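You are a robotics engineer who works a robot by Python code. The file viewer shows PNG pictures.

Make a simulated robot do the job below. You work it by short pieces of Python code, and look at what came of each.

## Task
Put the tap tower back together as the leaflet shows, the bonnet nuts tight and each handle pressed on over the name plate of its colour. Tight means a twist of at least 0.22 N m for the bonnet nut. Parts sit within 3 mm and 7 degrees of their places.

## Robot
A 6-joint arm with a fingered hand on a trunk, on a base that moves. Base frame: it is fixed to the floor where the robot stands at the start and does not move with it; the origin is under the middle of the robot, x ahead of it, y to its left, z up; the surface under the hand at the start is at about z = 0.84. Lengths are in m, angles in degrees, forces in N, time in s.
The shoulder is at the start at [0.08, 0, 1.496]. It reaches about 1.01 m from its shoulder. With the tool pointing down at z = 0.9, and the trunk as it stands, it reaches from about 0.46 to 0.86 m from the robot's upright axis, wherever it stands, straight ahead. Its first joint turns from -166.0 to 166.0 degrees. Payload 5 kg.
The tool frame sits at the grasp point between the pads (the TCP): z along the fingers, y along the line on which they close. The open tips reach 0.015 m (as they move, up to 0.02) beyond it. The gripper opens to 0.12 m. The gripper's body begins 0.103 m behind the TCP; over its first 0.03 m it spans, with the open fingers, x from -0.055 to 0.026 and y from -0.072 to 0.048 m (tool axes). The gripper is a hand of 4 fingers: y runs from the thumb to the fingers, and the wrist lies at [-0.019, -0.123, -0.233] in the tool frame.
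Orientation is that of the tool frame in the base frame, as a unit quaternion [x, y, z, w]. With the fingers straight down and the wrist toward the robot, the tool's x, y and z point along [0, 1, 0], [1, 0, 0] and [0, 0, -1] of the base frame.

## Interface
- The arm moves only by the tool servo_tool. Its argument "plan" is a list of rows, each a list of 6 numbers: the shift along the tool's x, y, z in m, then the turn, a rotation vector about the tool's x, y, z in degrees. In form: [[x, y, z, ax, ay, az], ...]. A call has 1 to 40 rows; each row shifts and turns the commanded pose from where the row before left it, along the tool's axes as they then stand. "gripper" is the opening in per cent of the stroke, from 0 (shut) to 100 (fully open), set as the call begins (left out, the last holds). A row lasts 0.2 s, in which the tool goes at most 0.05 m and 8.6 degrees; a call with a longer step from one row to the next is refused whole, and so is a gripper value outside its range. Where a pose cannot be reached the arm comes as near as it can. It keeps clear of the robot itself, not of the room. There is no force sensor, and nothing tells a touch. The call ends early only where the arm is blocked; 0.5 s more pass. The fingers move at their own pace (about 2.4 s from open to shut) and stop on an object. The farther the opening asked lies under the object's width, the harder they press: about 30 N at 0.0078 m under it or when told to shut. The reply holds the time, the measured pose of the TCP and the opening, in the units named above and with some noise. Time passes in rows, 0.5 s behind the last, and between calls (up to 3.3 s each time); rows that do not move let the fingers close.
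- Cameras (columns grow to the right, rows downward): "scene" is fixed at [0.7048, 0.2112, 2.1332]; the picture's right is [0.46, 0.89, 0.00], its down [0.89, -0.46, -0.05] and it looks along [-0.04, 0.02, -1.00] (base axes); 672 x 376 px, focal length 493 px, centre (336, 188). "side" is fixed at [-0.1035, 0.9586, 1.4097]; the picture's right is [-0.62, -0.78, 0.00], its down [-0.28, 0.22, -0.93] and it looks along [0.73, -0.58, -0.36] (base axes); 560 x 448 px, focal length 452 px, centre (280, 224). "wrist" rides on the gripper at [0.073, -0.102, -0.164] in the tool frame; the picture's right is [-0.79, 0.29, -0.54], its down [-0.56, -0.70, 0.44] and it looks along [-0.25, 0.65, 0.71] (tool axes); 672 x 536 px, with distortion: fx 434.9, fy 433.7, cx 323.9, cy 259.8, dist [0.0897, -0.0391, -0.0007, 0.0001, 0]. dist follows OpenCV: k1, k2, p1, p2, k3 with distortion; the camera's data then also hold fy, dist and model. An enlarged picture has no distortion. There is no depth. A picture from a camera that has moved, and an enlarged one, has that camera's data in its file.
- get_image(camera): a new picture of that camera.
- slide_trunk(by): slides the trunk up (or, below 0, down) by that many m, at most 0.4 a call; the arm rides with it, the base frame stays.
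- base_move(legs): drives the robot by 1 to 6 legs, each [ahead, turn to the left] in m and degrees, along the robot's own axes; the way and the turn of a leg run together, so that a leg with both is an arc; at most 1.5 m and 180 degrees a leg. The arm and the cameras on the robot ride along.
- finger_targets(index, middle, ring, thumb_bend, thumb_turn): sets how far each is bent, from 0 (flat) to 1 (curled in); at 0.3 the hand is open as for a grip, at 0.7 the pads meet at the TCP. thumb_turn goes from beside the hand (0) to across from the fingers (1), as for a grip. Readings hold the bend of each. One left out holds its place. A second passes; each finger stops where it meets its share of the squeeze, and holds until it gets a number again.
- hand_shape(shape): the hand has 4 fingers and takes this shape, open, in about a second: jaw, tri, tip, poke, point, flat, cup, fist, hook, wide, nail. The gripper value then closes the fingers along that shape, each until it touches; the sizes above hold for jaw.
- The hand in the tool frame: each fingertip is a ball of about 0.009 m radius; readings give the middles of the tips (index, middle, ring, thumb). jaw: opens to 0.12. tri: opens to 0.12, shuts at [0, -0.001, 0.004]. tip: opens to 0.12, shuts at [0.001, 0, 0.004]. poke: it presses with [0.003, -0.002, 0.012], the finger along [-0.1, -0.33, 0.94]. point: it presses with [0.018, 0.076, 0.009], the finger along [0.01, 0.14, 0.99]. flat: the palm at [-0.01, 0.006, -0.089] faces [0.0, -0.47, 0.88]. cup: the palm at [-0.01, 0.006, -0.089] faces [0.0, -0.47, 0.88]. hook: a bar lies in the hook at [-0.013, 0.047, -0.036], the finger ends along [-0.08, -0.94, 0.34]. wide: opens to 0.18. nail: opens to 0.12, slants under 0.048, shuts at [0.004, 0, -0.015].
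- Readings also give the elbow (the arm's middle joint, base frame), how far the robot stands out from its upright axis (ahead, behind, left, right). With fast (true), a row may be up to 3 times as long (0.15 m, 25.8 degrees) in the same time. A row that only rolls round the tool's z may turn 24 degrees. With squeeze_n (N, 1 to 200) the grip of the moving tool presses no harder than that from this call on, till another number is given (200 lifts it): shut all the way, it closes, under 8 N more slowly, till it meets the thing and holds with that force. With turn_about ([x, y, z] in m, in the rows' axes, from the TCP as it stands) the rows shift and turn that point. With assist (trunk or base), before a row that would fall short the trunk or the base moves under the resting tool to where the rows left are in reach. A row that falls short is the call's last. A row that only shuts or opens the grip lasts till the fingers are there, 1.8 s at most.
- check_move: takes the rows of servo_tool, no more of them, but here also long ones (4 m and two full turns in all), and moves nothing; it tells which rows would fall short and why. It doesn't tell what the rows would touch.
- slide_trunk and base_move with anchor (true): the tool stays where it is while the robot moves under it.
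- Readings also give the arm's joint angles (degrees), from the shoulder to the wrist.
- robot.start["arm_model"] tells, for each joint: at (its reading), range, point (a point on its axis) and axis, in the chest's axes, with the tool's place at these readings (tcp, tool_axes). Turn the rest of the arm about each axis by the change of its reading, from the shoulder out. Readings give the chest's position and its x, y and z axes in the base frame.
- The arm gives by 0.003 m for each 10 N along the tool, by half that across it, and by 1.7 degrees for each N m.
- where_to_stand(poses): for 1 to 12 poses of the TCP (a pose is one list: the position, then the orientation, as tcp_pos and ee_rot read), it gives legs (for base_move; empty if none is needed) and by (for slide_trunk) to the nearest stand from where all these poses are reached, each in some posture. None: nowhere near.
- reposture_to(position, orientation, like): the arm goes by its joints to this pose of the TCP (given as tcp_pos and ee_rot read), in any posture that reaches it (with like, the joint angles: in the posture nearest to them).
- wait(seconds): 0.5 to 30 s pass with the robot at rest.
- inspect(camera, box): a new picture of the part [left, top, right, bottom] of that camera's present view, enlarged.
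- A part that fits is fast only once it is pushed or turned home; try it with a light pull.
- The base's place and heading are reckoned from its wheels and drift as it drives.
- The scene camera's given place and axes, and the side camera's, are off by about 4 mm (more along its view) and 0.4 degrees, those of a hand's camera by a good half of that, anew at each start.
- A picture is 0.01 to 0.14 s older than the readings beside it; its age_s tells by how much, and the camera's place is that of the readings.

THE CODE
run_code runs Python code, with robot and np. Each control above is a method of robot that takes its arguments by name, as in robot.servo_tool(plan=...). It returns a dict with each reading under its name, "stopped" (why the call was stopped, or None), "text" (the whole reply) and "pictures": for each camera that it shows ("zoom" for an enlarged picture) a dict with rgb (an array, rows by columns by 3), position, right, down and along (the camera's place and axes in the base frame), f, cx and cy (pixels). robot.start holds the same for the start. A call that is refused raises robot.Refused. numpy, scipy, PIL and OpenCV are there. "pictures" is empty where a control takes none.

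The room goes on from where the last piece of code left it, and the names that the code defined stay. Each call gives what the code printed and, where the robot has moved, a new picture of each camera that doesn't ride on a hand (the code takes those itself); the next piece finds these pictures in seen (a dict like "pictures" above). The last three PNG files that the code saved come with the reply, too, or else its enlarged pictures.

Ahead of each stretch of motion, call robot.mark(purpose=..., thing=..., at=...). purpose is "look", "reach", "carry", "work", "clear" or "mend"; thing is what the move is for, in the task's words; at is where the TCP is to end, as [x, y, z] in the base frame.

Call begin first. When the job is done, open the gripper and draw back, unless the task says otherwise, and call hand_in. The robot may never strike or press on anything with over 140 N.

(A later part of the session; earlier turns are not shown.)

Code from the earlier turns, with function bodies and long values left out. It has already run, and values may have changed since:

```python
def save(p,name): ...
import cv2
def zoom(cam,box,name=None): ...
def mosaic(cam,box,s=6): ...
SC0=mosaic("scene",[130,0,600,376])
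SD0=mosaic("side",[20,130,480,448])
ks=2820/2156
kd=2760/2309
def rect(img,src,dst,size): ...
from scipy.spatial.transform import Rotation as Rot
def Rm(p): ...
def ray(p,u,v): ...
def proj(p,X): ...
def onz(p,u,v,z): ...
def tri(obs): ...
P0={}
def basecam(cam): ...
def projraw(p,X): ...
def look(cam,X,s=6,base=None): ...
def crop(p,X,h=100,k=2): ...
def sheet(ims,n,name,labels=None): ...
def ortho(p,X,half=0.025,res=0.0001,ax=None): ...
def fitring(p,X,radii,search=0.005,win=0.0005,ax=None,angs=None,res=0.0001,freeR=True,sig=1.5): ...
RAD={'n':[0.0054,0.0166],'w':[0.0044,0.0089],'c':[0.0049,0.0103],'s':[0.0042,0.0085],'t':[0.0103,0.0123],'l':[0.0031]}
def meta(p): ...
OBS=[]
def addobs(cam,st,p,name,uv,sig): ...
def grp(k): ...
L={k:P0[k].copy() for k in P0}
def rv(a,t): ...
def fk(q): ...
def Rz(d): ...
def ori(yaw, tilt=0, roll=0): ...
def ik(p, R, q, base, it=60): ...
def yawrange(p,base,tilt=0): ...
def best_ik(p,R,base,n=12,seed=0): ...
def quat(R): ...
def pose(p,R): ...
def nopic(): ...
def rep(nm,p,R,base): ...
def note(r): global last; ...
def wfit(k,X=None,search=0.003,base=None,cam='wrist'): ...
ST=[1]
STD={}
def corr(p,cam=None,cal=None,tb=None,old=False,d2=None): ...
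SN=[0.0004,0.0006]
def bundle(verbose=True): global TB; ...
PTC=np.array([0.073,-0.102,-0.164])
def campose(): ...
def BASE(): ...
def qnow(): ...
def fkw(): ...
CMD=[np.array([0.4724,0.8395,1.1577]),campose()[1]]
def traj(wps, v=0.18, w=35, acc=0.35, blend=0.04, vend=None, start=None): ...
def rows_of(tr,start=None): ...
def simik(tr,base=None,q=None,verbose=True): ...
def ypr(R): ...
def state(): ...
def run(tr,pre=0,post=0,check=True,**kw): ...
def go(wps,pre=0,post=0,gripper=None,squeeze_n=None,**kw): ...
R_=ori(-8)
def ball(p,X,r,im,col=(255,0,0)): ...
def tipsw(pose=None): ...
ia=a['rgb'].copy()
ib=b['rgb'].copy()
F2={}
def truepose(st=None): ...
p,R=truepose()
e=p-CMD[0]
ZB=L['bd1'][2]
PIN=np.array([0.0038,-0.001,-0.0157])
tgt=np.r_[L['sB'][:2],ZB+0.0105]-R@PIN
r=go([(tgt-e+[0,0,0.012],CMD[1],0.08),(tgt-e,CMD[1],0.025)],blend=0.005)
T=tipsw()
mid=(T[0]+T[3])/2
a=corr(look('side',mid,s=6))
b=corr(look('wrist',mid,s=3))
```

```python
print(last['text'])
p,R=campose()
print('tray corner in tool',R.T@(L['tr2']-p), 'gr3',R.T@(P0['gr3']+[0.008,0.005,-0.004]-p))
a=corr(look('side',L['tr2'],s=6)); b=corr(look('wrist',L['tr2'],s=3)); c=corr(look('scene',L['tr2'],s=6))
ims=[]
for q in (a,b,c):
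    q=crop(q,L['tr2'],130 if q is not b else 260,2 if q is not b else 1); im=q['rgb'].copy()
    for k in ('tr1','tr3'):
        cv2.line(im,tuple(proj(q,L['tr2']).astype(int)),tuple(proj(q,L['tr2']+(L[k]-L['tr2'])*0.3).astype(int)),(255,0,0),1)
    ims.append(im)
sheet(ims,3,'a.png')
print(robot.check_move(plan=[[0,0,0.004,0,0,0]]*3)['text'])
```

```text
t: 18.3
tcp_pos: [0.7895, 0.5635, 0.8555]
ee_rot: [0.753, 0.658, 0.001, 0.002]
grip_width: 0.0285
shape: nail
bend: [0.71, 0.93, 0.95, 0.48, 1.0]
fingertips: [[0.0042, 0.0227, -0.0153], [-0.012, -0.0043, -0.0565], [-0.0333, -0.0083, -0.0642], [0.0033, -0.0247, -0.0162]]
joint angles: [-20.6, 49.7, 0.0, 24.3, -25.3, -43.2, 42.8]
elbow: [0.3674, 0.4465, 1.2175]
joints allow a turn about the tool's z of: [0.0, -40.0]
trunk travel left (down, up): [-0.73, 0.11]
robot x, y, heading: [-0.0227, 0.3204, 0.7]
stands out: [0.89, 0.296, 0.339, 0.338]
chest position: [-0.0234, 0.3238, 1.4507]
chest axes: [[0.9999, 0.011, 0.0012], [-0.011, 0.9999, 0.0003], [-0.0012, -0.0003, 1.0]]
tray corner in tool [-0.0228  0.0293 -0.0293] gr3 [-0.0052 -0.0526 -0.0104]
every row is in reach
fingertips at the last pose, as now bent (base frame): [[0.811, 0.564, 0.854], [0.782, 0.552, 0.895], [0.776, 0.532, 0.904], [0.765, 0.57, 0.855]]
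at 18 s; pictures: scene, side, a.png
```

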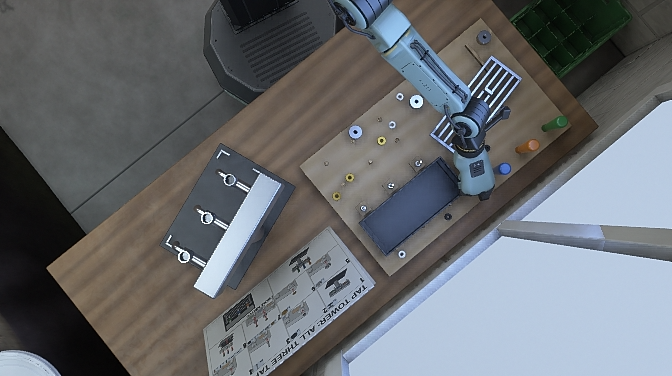

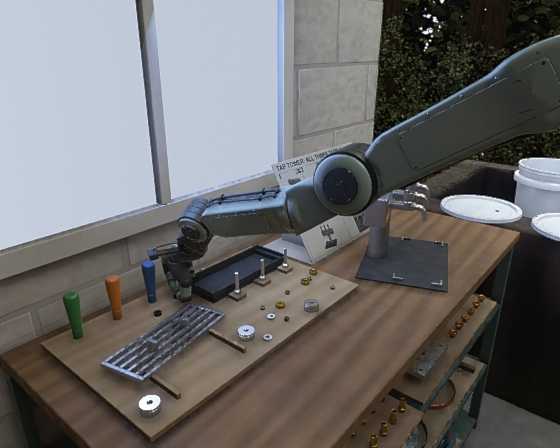

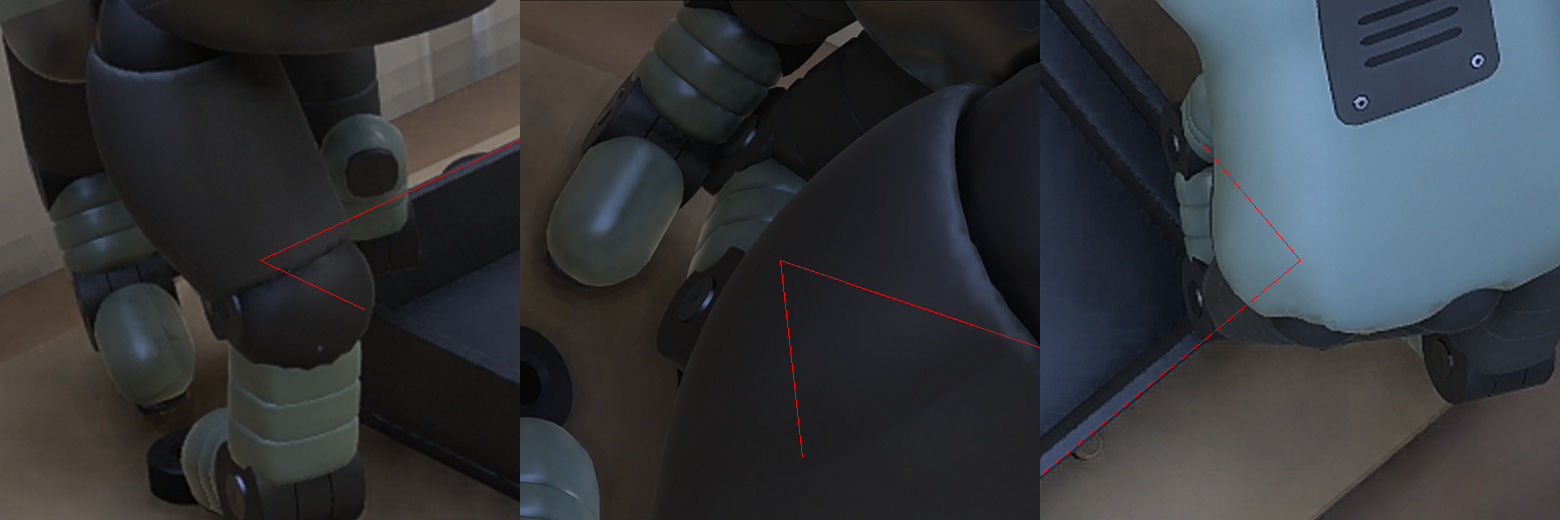

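```python
def station(names,search=0.003,sig=0.00015,show=None,solve=True,maxrms=0.00016):
    ST[0]+=1; b=basecam('wrist'); ims=[];lab=[];out={}
    for k in names:
        try: f=wfit(k,search=search,base=b)
        except Exception as ex: f=None
        if not f: continue
        ok=f['rms']<maxrms and np.abs(f['R']-RAD[k[0]]).max()<0.00045
        print(' ',k,((f['X']-L[k])*1e3).round(2)[:2],(f['R']*1e3).round(2),round(f['rms']*1e3,2),'ok' if ok else 'REJ')
        ims.append(f['vis']);lab.append(k+('' if ok else ' X')); out[k]=f
        if ok: addobs('wrist',ST[0],f['z'],k,f['uv'],sig*f['z']['f']/f['dist'])
    if show and ims: sheet(ims,len(ims),show,lab)
    if solve: bundle()
    return out
station(['sA'])
robot.mark(purpose="mend",thing="black seal for the first tap",at=[0.787,0.568,0.9])
go([(CMD[0]+[0,0.002,0.052],CMD[1])],v=0.1)
r=note(robot.hand_shape(shape="tip")); state(); print(r['fingertips'],r['bend'],r['chest axes'])
F=station(['sA','sB'],show='b.png')
```

```text
sA [-0.11  0.14] [4.32 8.66] 0.1 ok
scene [0.89 2.66 0.15] [-0.049  0.077  0.317] sd [2.33 2.9  3.07]
side [-0.19 -0.04  5.26] [-0.159 -0.09   0.039] sd [2.18 2.15 3.18]
wrist [-0.75  0.88 -5.09] [-0.079  0.023 -0.035] sd [1.74 1.74 3.02]
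TB [ 2.0211  2.7712 -1.7879] rms 0.34 sd xy [2.51 2.11] z 2.82
  st 0 [-0.4   0.14  0.13] [0.014 0.014 0.006]
  st 1 [-0.08 -0.27  0.23] [-0.041 -0.004 -0.028]
  st 2 [ 0.01  0.32 -0.31] [0.012 0.003 0.015]
  st 3 [ 0.05 -0.07  0.03] [-0.002 -0.001 -0.   ]
rows 4 ikerr 0.0 maxdq 8 limit margin 25 min elbow z 1.19 sv 0.036 q_end [-21.  45.  42. -21. -56.  36.]
t 19.6 cmd [0.7883 0.5645 0.9022] [-8. -0.  0.] | read-cmd [ 0.5  0.7 -0.6] cam-cmd [0.6 0.7 0.5] [ 0.04 -0.09  0.25] fk-cmd [-1.3  0.3  0.7] chest 1.451
  grip 0.0286 tips [0.0042, 0.0227, -0.0153] [0.0033, -0.0247, -0.0162] stopped None
t 20.5 cmd [0.7883 0.5645 0.9022] [-8. -0.  0.] | read-cmd [ 0.8  0.8 -0.7] cam-cmd [0.9 0.8 0.4] [ 0.03 -0.08  0.25] fk-cmd [-0.7  0.6  1.2] chest 1.451
  grip 0.1137 tips [0.0002, 0.0684, 0.0037] [0.0004, -0.0685, 0.0031] stopped None
[[0.0002, 0.0684, 0.0037], [-0.0118, -0.0034, -0.0545], [-0.0333, -0.0083, -0.0642], [0.0004, -0.0685, 0.0031]] [0.3, 0.93, 0.95, 0.35, 0.98] [[0.9999, 0.011, -0.0001], [-0.011, 0.9999, -0.0001], [0.0001, 0.0001, 1.0]]
  sA [ 1.03 -0.42] [4.28 8.66] 0.11 ok
  sB [ 1.03 -0.57] [4.3  8.58] 0.12 ok
scene [ 0.85  2.78 -0.13] [-0.053  0.079  0.315] sd [2.32 2.9  3.  ]
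side [-0.17 -0.    5.14] [-0.155 -0.094  0.041] sd [2.19 2.13 3.1 ]
wrist [-0.76  0.94 -5.03] [-0.069  0.024 -0.034] sd [1.74 1.75 3.02]
TB [ 2.121   2.602  -1.8633] rms 0.33 sd xy [2.5 2.1] z 2.73
  st 1 [ 0.01 -0.32  0.28] [-0.042 -0.009 -0.033]
  st 2 [ 0.24  0.22 -0.26] [ 0.01  -0.003  0.01 ]
  st 3 [ 0.29 -0.18  0.11] [-0.004 -0.006 -0.001]
  st 4 [-0.59  0.25 -0.26] [0.007 0.016 0.011]
at 21 s; pictures: scene, side, b.png
```

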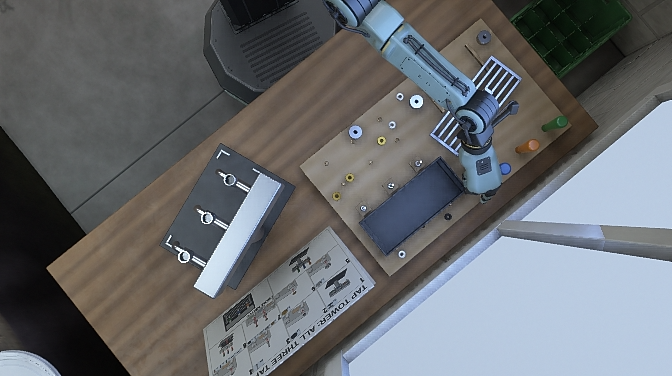

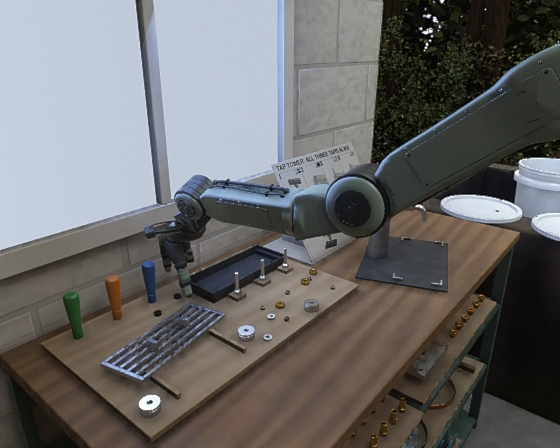

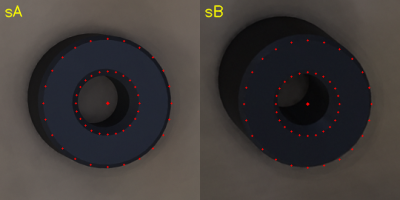

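```python
CMD[0]=CMD[0]+[0.0002,0.0009,0.0002]; CMD[1]=Rz(0.28)@CMD[1]
PIN=np.array([0.0007,0,0.004])
R_=ori(-8); tgt=np.r_[L['sB'][:2],0.8545+0.009]-R_@PIN; print(tgt)
robot.mark(purpose="reach",thing="black seal for the first tap",at=list(tgt))
r=go([(tgt+[0,0,0.019],R_,0.012),(tgt,R_,0.025)],blend=0.003,gripper=24.5)
print(r['chest axes'],r['fingertips'])
def pinchview(name='a.png',cams=('side','wrist'),X=None,sw=3,marks=()):
    T=tipsw(); mid=(T[0]+T[3])/2 if X is None else X; ims=[]
    for c in cams:
        q=corr(look(c,mid,s=sw if c=='wrist' else 6))
        q=crop(q,mid,268,1) if c=='wrist' else crop(q,mid,134,2)
        im=q['rgb'].copy()
        for m in marks: cv2.drawMarker(im,tuple(proj(q,m).astype(int)),(255,0,0),cv2.MARKER_CROSS,12,1)
        ims.append(im)
    sheet(ims,len(ims),name)
T=tipsw(); pinchview(marks=[T[0],T[3],(T[0]+T[3])/2])
```

```text
[0.7869 0.5675 0.8675]
rows 11 ikerr 0.1 maxdq 2 limit margin 30 min elbow z 1.19 sv 0.047 q_end [-21.  47.  32. -24. -48.  41.]
t 23.4 cmd [0.7869 0.5675 0.8675] [-8. -0.  0.] | read-cmd [ 1.1 -1.4  4.3] cam-cmd [1.7 0.  4.6] [ 0.02 -0.27 -0.2 ] fk-cmd [0.  0.1 4.5] chest 1.4514
  grip 0.0289 tips [0.0008, 0.0215, 0.005] [-0.0003, -0.0237, 0.0034] stopped None
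[[0.9999, 0.011, 0.0005], [-0.011, 0.9999, 0.0001], [-0.0005, -0.0001, 1.0]] [[0.0008, 0.0215, 0.005], [-0.0111, -0.0039, -0.0546], [-0.0331, -0.008, -0.0662], [-0.0003, -0.0237, 0.0034]]
at 23 s; pictures: scene, side, a.png
```

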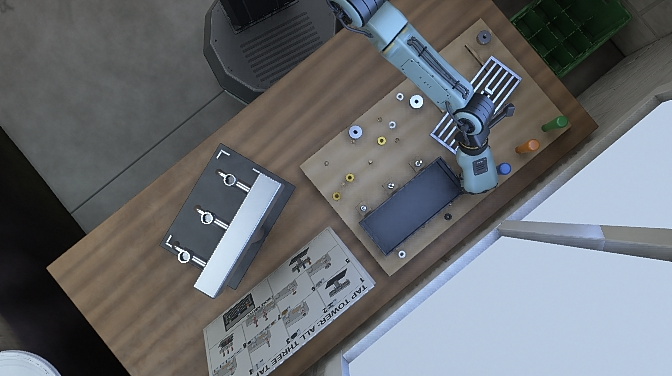

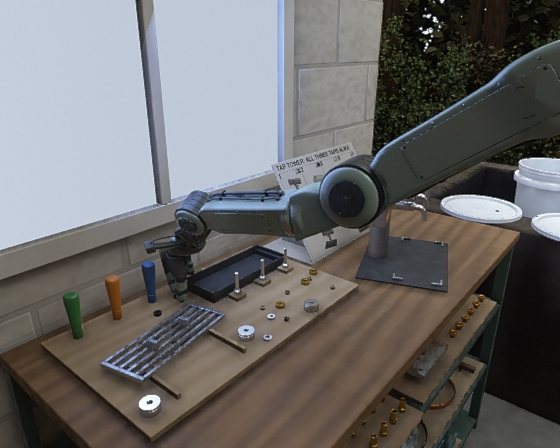

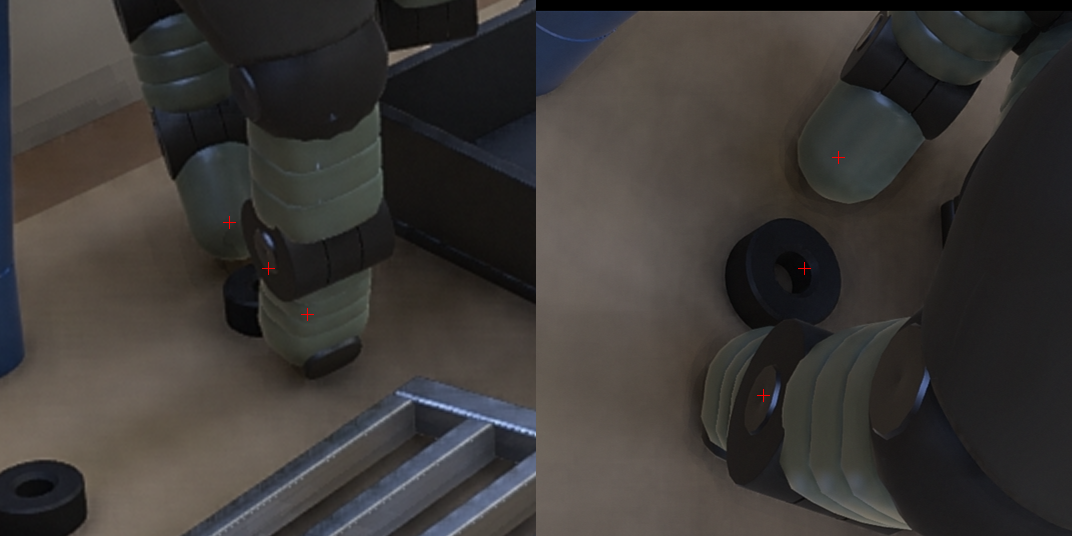

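```python
station(['sA','sB'],solve=False)
robot.mark(purpose="reach",thing="black seal for the first tap",at=list(CMD[0]+[0,0,0.0033]))
r=run([(CMD[0]+[-0.0003,0.0004,0.0033],CMD[1])],post=1,gripper=0,squeeze_n=5)
print(r['chest axes'],r['fingertips'])
T=tipsw(); pinchview(marks=[T[0],T[3],(T[0]+T[3])/2])
```

```text
sA [ 0.98 -0.12] [4.29 8.67] 0.12 ok
  sB [ 1.12 -0.43] [4.4  8.57] 0.08 ok
rows 1 ikerr 0.0 maxdq 1 limit margin 31 min elbow z 1.20 sv 0.049 q_end [-21.  47.  33. -23. -49.  40.]
t 24.3 cmd [0.7866 0.5679 0.8708] [-8. -0.  0.] | read-cmd [ 0.7 -0.3  0.7] cam-cmd [ 1.  -0.   1.4] [ 0.03 -0.13 -0.28] fk-cmd [ 0.7  0.2 -0.1] chest 1.4497
  grip 0.0152 tips [0.0028, 0.0169, 0.005] [-0.0001, -0.0159, 0.004] stopped None
[[0.9999, 0.011, 0.0001], [-0.011, 0.9999, 0.0], [-0.0001, 0.0, 1.0]] [[0.0028, 0.0169, 0.005], [-0.0111, -0.0039, -0.0546], [-0.0331, -0.008, -0.0662], [-0.0001, -0.0159, 0.004]]
at 24 s; pictures: scene, side, a.png
```

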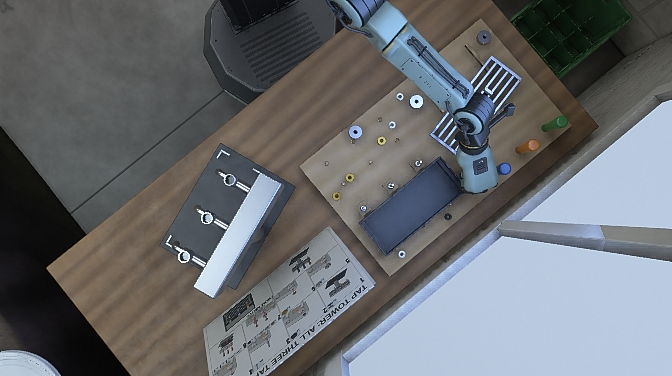

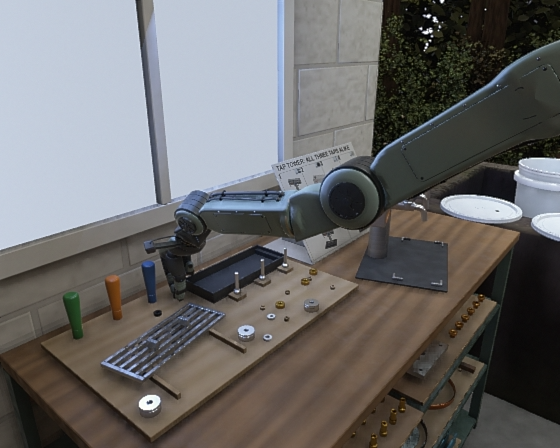

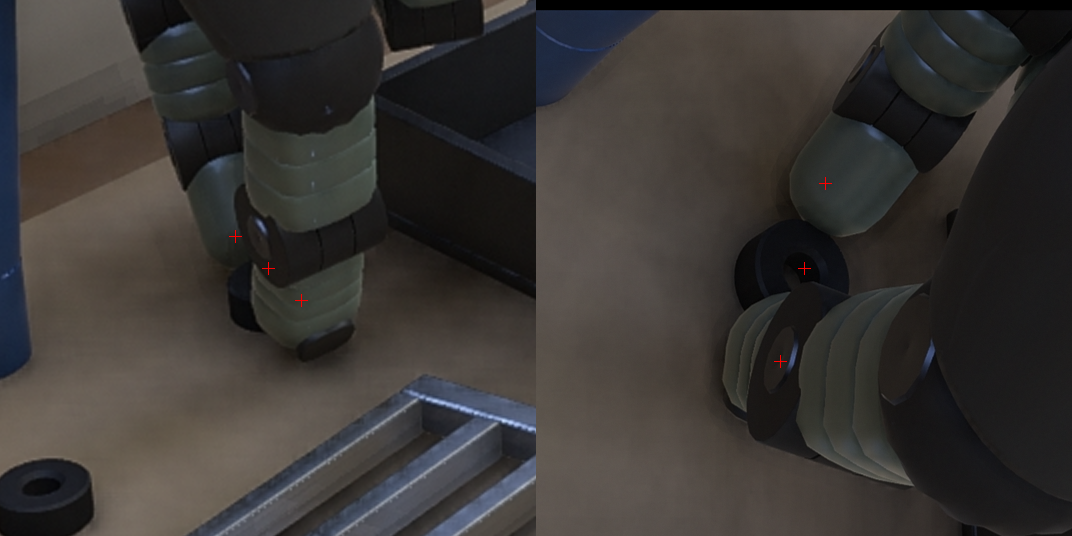

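```python
Wg=look('wrist',tipsw()[0]*0.5+tipsw()[3]*0.5,s=5)
robot.mark(purpose="carry",thing="black seal for the first tap",at=[0.546,0.042,1.09])
r=go([(CMD[0]+[0,0,0.04],CMD[1])],v=0.05)
T=tipsw(); pinchview(marks=[(T[0]+T[3])/2],sw=5)
```

```text
rows 5 ikerr 0.1 maxdq 3 limit margin 35 min elbow z 1.18 sv 0.059 q_end [-21.  44.  46. -21. -58.  36.]
t 25.8 cmd [0.7866 0.5679 0.9108] [-8. -0.  0.] | read-cmd [-1.   1.8 -0.2] cam-cmd [-0.5  2.6  0.7] [ 0.07 -0.05 -0.34] fk-cmd [ 0.1  2.7 -0.5] chest 1.4497
  grip 0.0 tips [0.0025, 0.008, 0.0059] [0.0003, -0.0075, 0.0038] stopped None
at 26 s; pictures: scene, side, a.png
```

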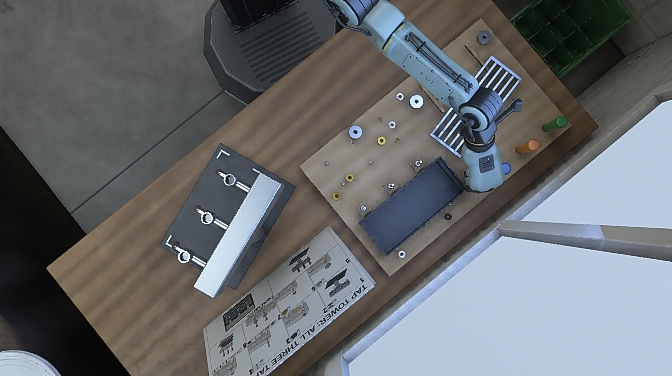

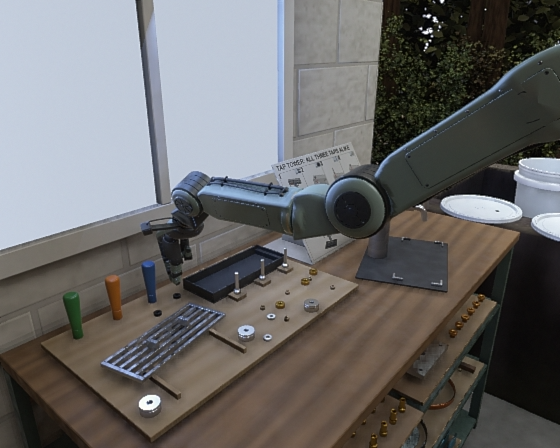

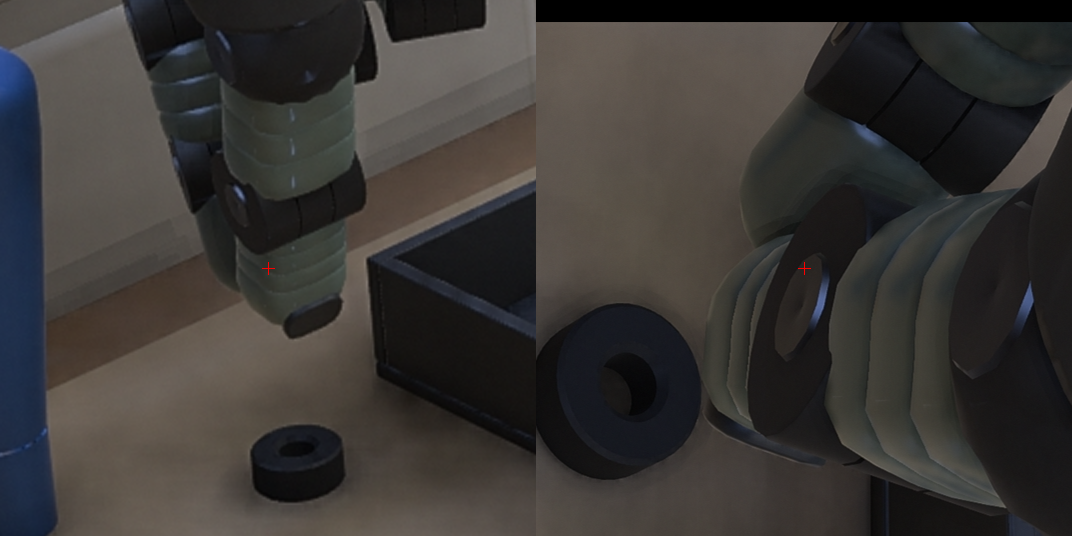

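```python
OBS[:]=[o for o in OBS if not(o['st']==5)]
def rename(k,new):
    for o in OBS:
        if o['name']==k: o['name']=new
    L[new]=L[k].copy()
rename('sB','sB0')
F=station(['sA'],solve=False)
f=wfit('sB',search=0.008); g=wfit('sB',search=0.008,cam='side'); print(f['X'],f['R'],g['X'],g['R'],F['sA']['X']-L['sA'])
p,R=campose()
ims=[]
for c in('scene','side'):
    X=p+R@[-0.025,0.01,-0.05]; q=crop(corr(look(c,X,s=5)),X,130,2.5); im=q['rgb'].copy()
    for y in (0,0.02,0.04):
        for z in(-0.03,-0.04,-0.05):
            u=proj(q,p+R@[-0.042,y,z]).astype(int); cv2.circle(im,tuple(u),2,{-0.03:(255,0,0),-0.04:(0,255,0),-0.05:(255,255,0)}[z],-1)
    ims.append(im); 
    if c=='scene': QS=q
    else: QD=q
sheet(ims,2,'a.png')
```

```text
sA [-0.13 -0.06] [4.27 8.67] 0.12 ok
[0.788  0.5686 0.8653] [0.0044 0.0086] [0.7884 0.5688 0.8653] [0.0044 0.0083] [-0.0001 -0.0001  0.    ]
at 26 s; pictures: a.png
```

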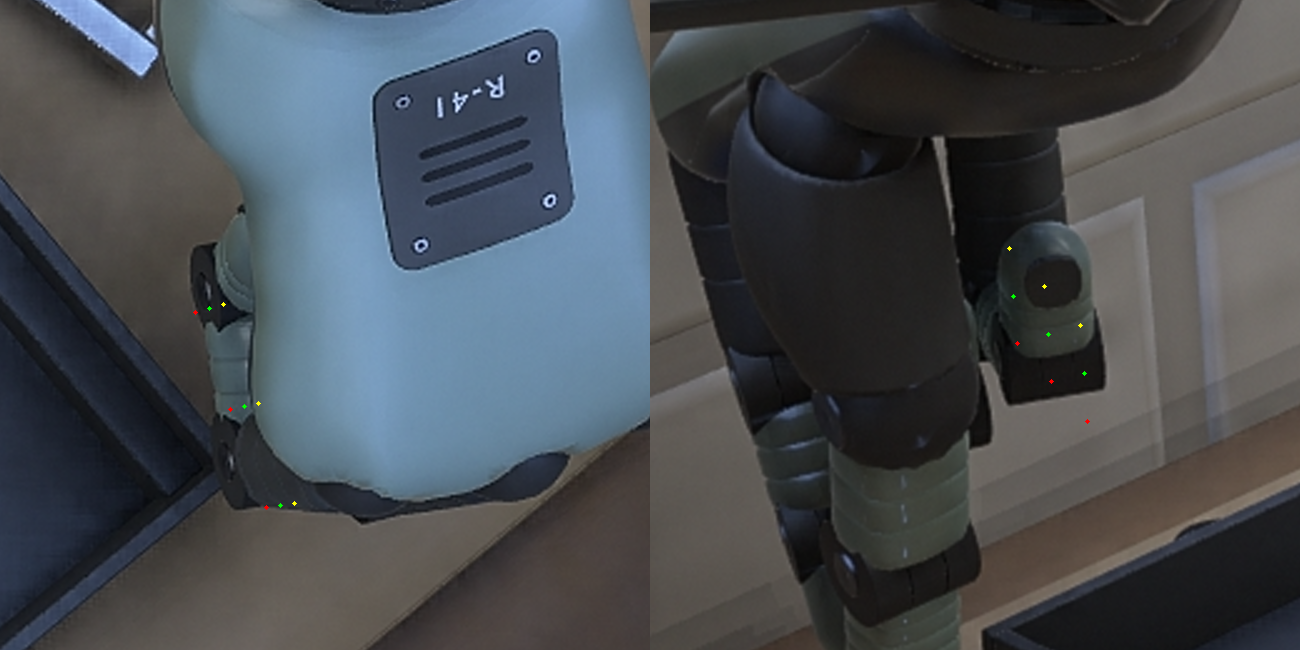

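```python
L['sB']=np.array([0.7882,0.5687,0.8653])
robot.mark(purpose="mend",thing="black seal for the first tap",at=[0.789,0.565,0.852])
r=note(robot.hand_shape(shape="nail"))
CMD[1]=Rz(-0.2)@CMD[1]
PINN=np.array([0.0038,-0.001,-0.0157])
R_=ori(6); tgt=np.r_[(L['sB']-R_@PINN)[:2],0.852]+[-0.0005,0,0]; print(tgt)
r=go([(tgt+[0,0,0.03],R_,0.022),(tgt,R_,0.03)],blend=0.003,gripper=24,w=20)
print(r['chest axes'],r['fingertips'])
T=tipsw(); pinchview(marks=[T[0],T[3],(T[0]+T[3])/2])
```

```text
[0.7891 0.565  0.852 ]
rows 35 ikerr 0.0 maxdq 2 limit margin 29 min elbow z 1.18 sv 0.046 q_end [-18.  46.  31. -12. -42.  19.]
t 34.1 cmd [0.7891 0.565  0.852 ] [ 6. -0.  0.] | read-cmd [ 0.6  0.6 -0.2] cam-cmd [ 1.2  0.6 -0.4] [ 0.17 -0.22 -0.01] fk-cmd [ 0.8  0.5 -1.6] chest 1.4497
  grip 0.0285 tips [0.0045, 0.0242, -0.0149] [0.0023, -0.0241, -0.0157] stopped None
[[0.9999, 0.011, -0.0001], [-0.011, 0.9999, -0.0001], [0.0001, 0.0001, 1.0]] [[0.0045, 0.0242, -0.0149], [-0.0108, -0.0044, -0.0556], [-0.0329, -0.0088, -0.0651], [0.0023, -0.0241, -0.0157]]
at 34 s; pictures: scene, side, a.png
```

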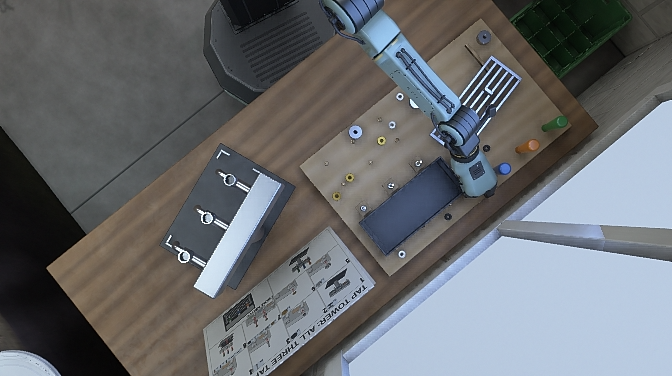

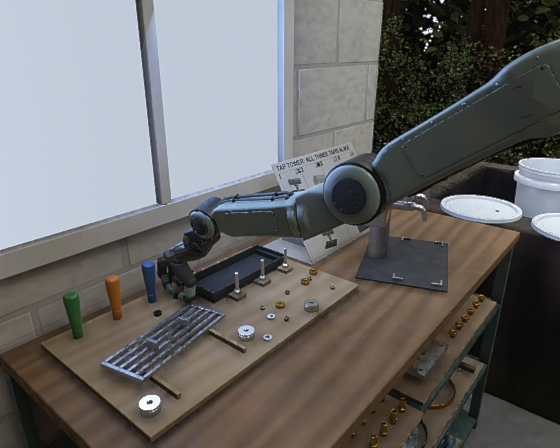

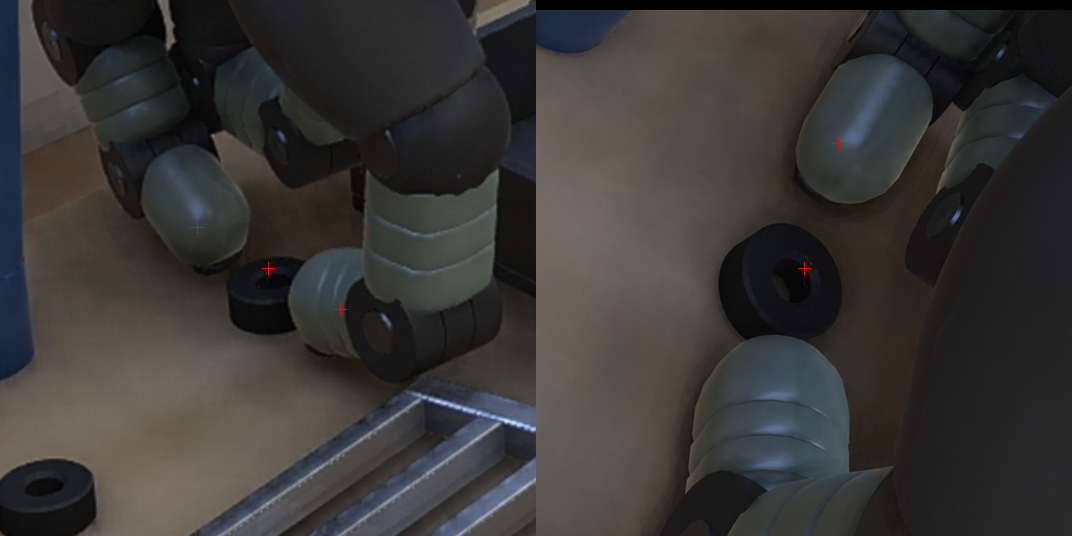

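```python
def traj(wps,v=0.2,w=36,acc=0.35,blend=0.04,start=None):
    s0=start or CMD
    P=[np.array(s0[0])]+[np.array(x[0],float) for x in wps]; Rs=[s0[1]]+[x[1] for x in wps]; V=[(x[2] if len(x)>2 else v) for x in wps]
    k=0.2/np.radians(w)
    Ls=[max(np.linalg.norm(P[i+1]-P[i]),k*Rot.from_matrix(Rs[i+1]@Rs[i].T).magnitude(),1e-6) for i in range(len(wps))]
    def mix(a,b,t): return a[0]+(b[0]-a[0])*t, Rot.from_rotvec(Rot.from_matrix(b[1]@a[1].T).as_rotvec()*t).as_matrix()@a[1]
    def at(i,t): return mix((P[i],Rs[i]),(P[i+1],Rs[i+1]),t)
    bl=blend if np.ndim(blend) else [blend]*len(wps)
    B=[0]+[min(bl[i],Ls[i]*(0.5 if i else 0.9),Ls[i+1]*(0.5 if i+2<len(wps) else 0.9)) for i in range(len(wps)-1)]+[0]
    D=[];vm=[]
    for i in range(len(wps)):
        t0,t1=B[i]/Ls[i],1-B[i+1]/Ls[i]
        if t1-t0>1e-6:
            for t in np.linspace(t0,t1,max(3,int((t1-t0)*Ls[i]/0.002)),endpoint=False): D.append(at(i,t));vm.append(V[i])
        if B[i+1]>0:
            a=at(i,t1);c=at(i+1,B[i+1]/Ls[i+1]);m=(P[i+1],Rs[i+1])
            for t in np.linspace(0,1,max(3,int(2*B[i+1]/0.002)),endpoint=False): D.append(mix(mix(a,m,t),mix(m,c,t),t));vm.append(V[i] if t<0.5 else V[i+1])
    D.append((P[-1],Rs[-1]));vm.append(V[-1])
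    dl=np.array([np.linalg.norm(D[i+1][0]-D[i][0]) for i in range(len(D)-1)]); da=np.array([k*Rot.from_matrix(D[i+1][1]@D[i][1].T).magnitude() for i in range(len(D)-1)])
    ds=np.maximum(np.maximum(dl,da),1e-9)
    u=np.minimum(np.array(vm,float)*np.r_[ds/np.maximum(dl,1e-12),1],0.2*np.r_[ds/np.maximum(da,1e-12),1]); u=np.minimum(u,0.235); u[0]=min(u[0],0.01);u[-1]=min(0.01,u[-1])
    for i in range(1,len(u)): u[i]=min(u[i],np.sqrt(u[i-1]**2+2*acc*ds[i-1]))
    for i in range(len(u)-2,-1,-1): u[i]=min(u[i],np.sqrt(u[i+1]**2+2*acc*ds[i]))
    T=np.r_[0,np.cumsum(ds/(0.5*(u[1:]+u[:-1])))]; n=max(1,int(np.ceil(T[-1]/0.2)))
    out=[]
    for t in np.linspace(0,T[-1],n+1)[1:]:
        i=max(min(np.searchsorted(T,t)-1,len(ds)-1),0); out.append(mix(D[i],D[i+1],min(1,(t-T[i])/(T[i+1]-T[i]))))
    return out
r=run([(CMD[0]+[-0.0003,0,-0.0026],CMD[1])]); print(r['chest axes'])
r=run([],post=1,gripper=0,squeeze_n=5); print(r['chest axes'])
T=tipsw(); pinchview(marks=[(T[0]+T[3])/2],sw=4)
```

```text
rows 1 ikerr 0.0 maxdq 0 limit margin 28 min elbow z 1.20 sv 0.044 q_end [-18.  47.  30. -12. -41.  19.]
t 34.6 cmd [0.7888 0.565  0.8494] [ 6. -0.  0.] | read-cmd [1.1 0.5 2. ] cam-cmd [0.9 0.4 1. ] [ 0.06 -0.3   0.01] fk-cmd [1.8 0.1 1.1] chest 1.4497
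  grip 0.0285 tips [0.0045, 0.0242, -0.0149] [0.0023, -0.0241, -0.0157] stopped None
[[0.9999, 0.011, 0.0003], [-0.011, 0.9999, 0.0001], [-0.0003, -0.0001, 1.0]]
t 35.9 cmd [0.7888 0.565  0.8494] [ 6. -0.  0.] | read-cmd [1.  1.1 2.1] cam-cmd [1.2 0.7 2. ] [ 0.11 -0.35  0.13] fk-cmd [2.6 1.2 1.5] chest 1.4497
  grip 0.0129 tips [0.0051, 0.0128, -0.0144] [0.0023, -0.0188, -0.0173] stopped None
[[0.9999, 0.011, 0.0], [-0.011, 0.9999, 0.0], [0.0, 0.0, 1.0]]
at 36 s; pictures: scene, side, a.png
```

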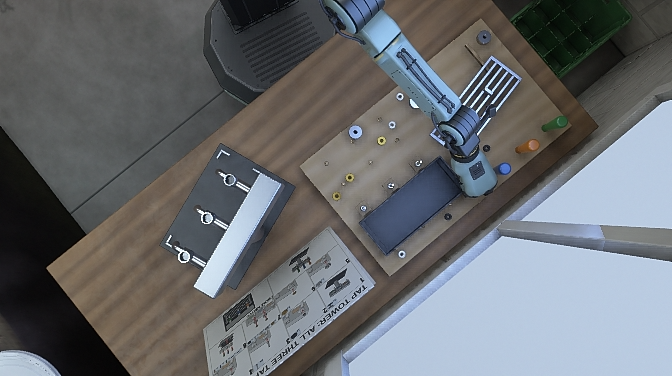

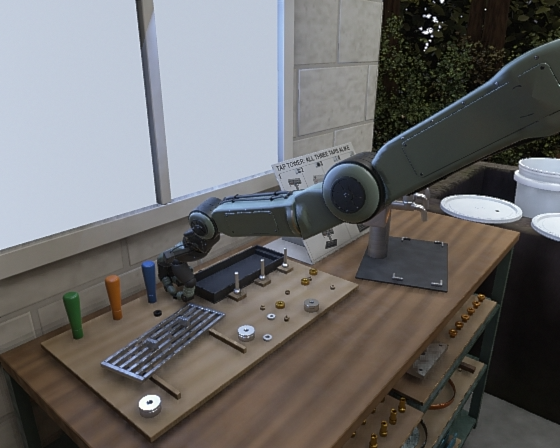

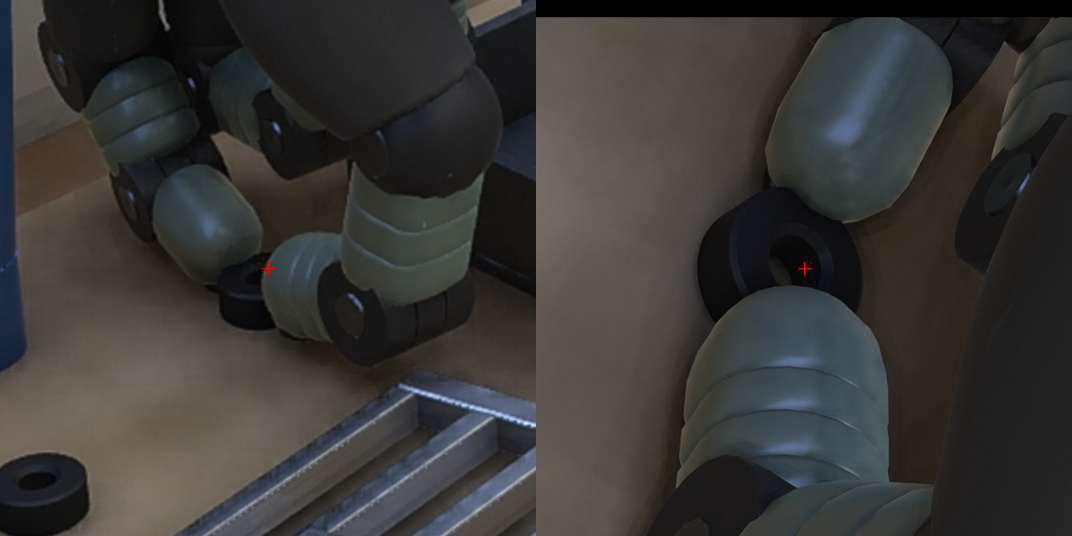

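```python
robot.mark(purpose="carry",thing="black seal for the first tap",at=[0.546,0.042,1.075])
r=go([(CMD[0]+[0,0,0.04],CMD[1])],v=0.04)
T=tipsw(); pinchview(marks=[(T[0]+T[3])/2],sw=5)
```

```text
rows 6 ikerr 0.1 maxdq 3 limit margin 30 min elbow z 1.18 sv 0.050 q_end [-18.  43.  44. -10. -51.  17.]
t 37.7 cmd [0.7888 0.565  0.8894] [ 6. -0.  0.] | read-cmd [ 0.2 -1.1 -1.6] cam-cmd [ 0.2 -1.  -1.9] [ 0.15 -0.21  0.02] fk-cmd [ 1.2 -0.8 -1.6] chest 1.4497
  grip 0.0101 tips [0.0051, 0.0128, -0.0144] [0.0028, -0.0184, -0.0152] stopped None
at 38 s; pictures: scene, side, a.png
```

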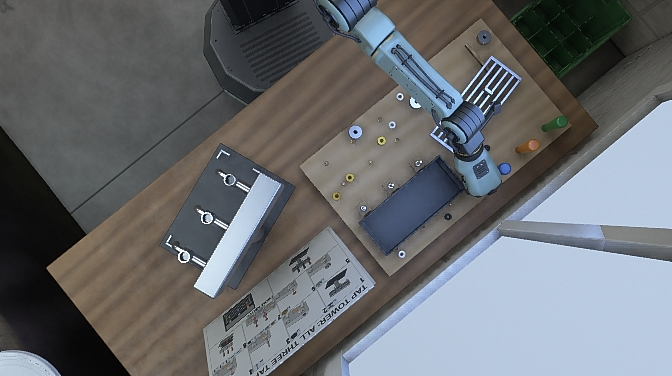

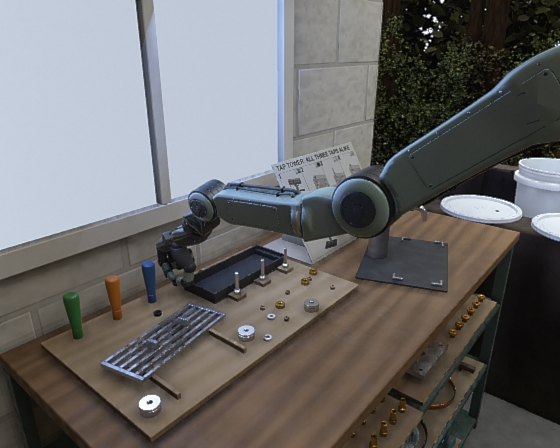

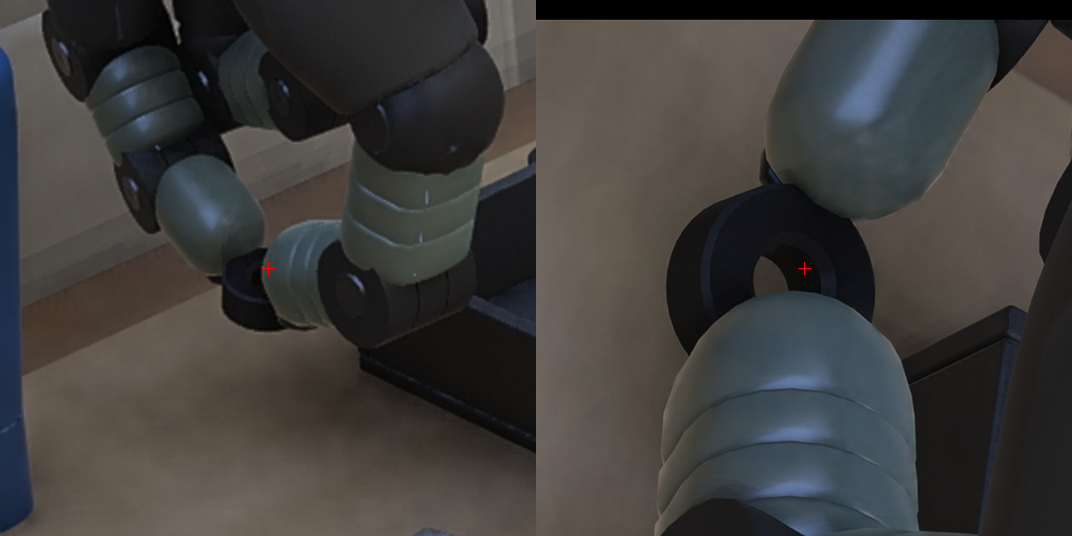

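```python
SCc=corr(SC0,'scene');SDc=corr(SD0,'side')
def t2(a,b): return tri([(SCc,a[0]*ks,a[1]*ks),(SDc,b[0]*kd,b[1]*kd)])
for a,b in [((598,790),(1841,349)),((694,845),(1737,343)),((292,1312),(1898,208)),((385,1368),(1814,204))]: print(t2(a,b))
print('spout end',t2((403,795),(2029,455)))
print([L[k] for k in('t1','t2','t3')])
R_=ori(0); tgt=L['t1']+[0,0,0.0]-R_@[0.0038,-0.003,-0.005]+[0,0,0.016]
tr=traj([([0.765,0.535,0.99],ori(5)),([0.553,0.16,1.125],R_),(tgt+[0,0,0.025],R_,0.15),(tgt,R_,0.06)],blend=[0.07,0.06,0.02,0],acc=0.25)
simik(tr); nopic()
```

```text
(array([0.5593, 0.1074, 1.0656]), [7.957354765410169e-05, 7.957354765410324e-05])
(array([0.6024, 0.1348, 1.0632]), [0.0012015262690165361, 0.001201526269016767])
(array([ 0.7111, -0.1315,  1.0658]), [0.0003498535781938354, 0.0003498535781938388])
(array([ 0.7539, -0.1058,  1.0637]), [0.0011060517165234845, 0.0011060517165236597])
spout end (array([0.5086, 0.0142, 1.0038]), [0.0009545529865272307, 0.0009545529865273523])
[array([0.5448, 0.0419, 1.076 ]), array([ 0.5958, -0.0385,  1.076 ]), array([ 0.6466, -0.1188,  1.076 ])]
rows 23 ikerr 0.1 maxdq 9 limit margin 4 min elbow z 1.09 sv 0.082 q_end [  40.   26.  110.   24. -105.  -27.]
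at 38 s; pictures: n.png
```

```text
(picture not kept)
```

```python
R_=ori(-3); tgt=L['t1']-R_@[0.0038,-0.003,-0.005]+[0,0,0.014]
r=go([([0.765,0.535,0.99],ori(5)),([0.56,0.16,1.118],R_),(tgt+[0,0,0.022],R_,0.15),(tgt,R_,0.06)],blend=[0.07,0.06,0.02,0],acc=0.25)
print(r['text'][-700:])
T=tipsw(); pinchview(X=(T[0]+T[3])/2-[0,0,0.015],marks=[L['t1']],sw=3.5)
```

```text
rows 22 ikerr 0.1 maxdq 9 limit margin 6 min elbow z 1.09 sv 0.083 q_end [  40.   25.  111.   22. -104.  -25.]
t 42.5 cmd [0.5476 0.0379 1.085 ] [-3. -0.  0.] | read-cmd [ 1.6  0.3 -1. ] cam-cmd [ 0.1 -1.5 -0.8] [-0.08 -0.07 -0.01] fk-cmd [ 1.6 -0.4 -0.6] chest 1.4497
  grip 0.0101 tips [0.0052, 0.0118, -0.0154] [0.0028, -0.0184, -0.0152] stopped None
t: 42.5
tcp_pos: [0.5492, 0.0382, 1.084]
ee_rot: [0.725, 0.688, 0.0, 0.001]
grip_width: 0.0101
shape: nail
bend: [0.74, 0.99, 1.0, 0.48, 1.0]
fingertips: [[0.0052, 0.0118, -0.0154], [-0.0104, -0.0029, -0.0666], [-0.0333, -0.006, -0.0761], [0.0028, -0.0184, -0.0152]]
joint angles: [39.9, 25.4, 0.0, 110.8, 21.5, -103.7, -25.1]
elbow: [0.219, 0.1909, 1.0955]
joints allow a turn about the tool's z of: [90.0, -40.0]
trunk travel left (down, up): [-0.73, 0.11]
robot x, y, heading: [-0.0227, 0.3204, 0.7]
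stands out: [0.633, 0.296, 0.338, 0.359]
chest position: [-0.0212, 0.3238, 1.4497]
chest axes: [[0.9999, 0.011, -0.0001], [-0.011, 0.9999, 0.0], [0.0001, 0.0, 1.0]]
at 43 s; pictures: scene, side, a.png
```

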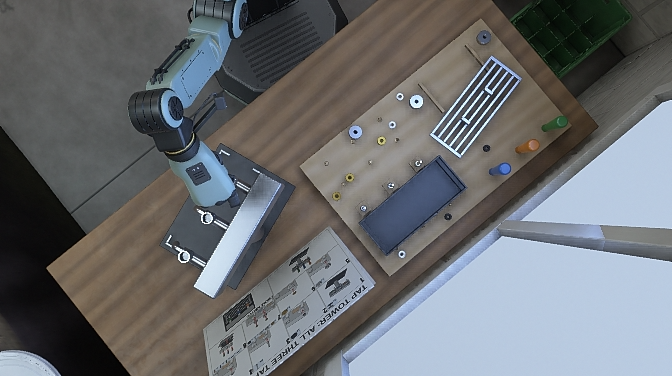

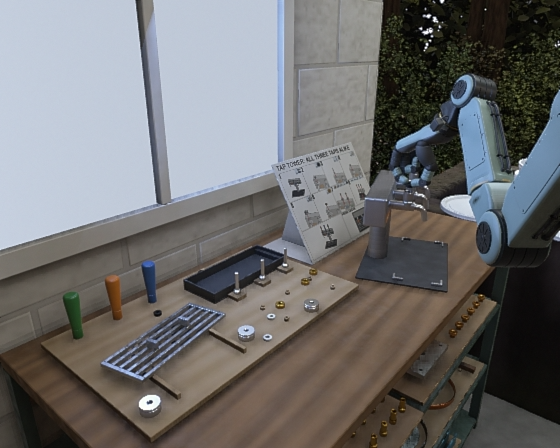

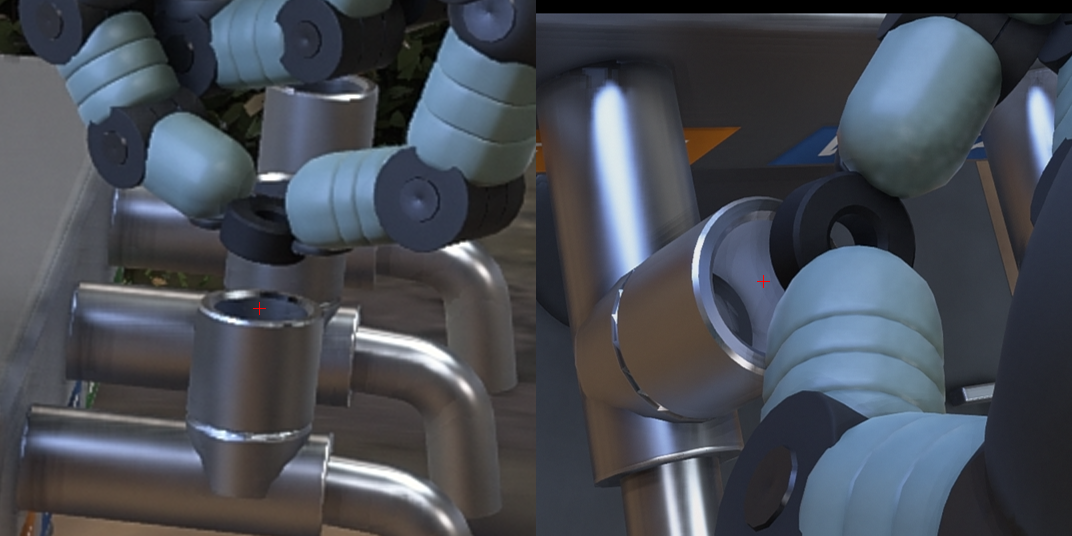

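```python
from matplotlib.path import Path as MPath
```

```text
Traceback (most recent call last):
  File "code34", line 2, in <module>
    from matplotlib.path import Path as MPath
ModuleNotFoundError: No module named 'matplotlib'
at 43 s; pictures: none, as the robot has not moved
```

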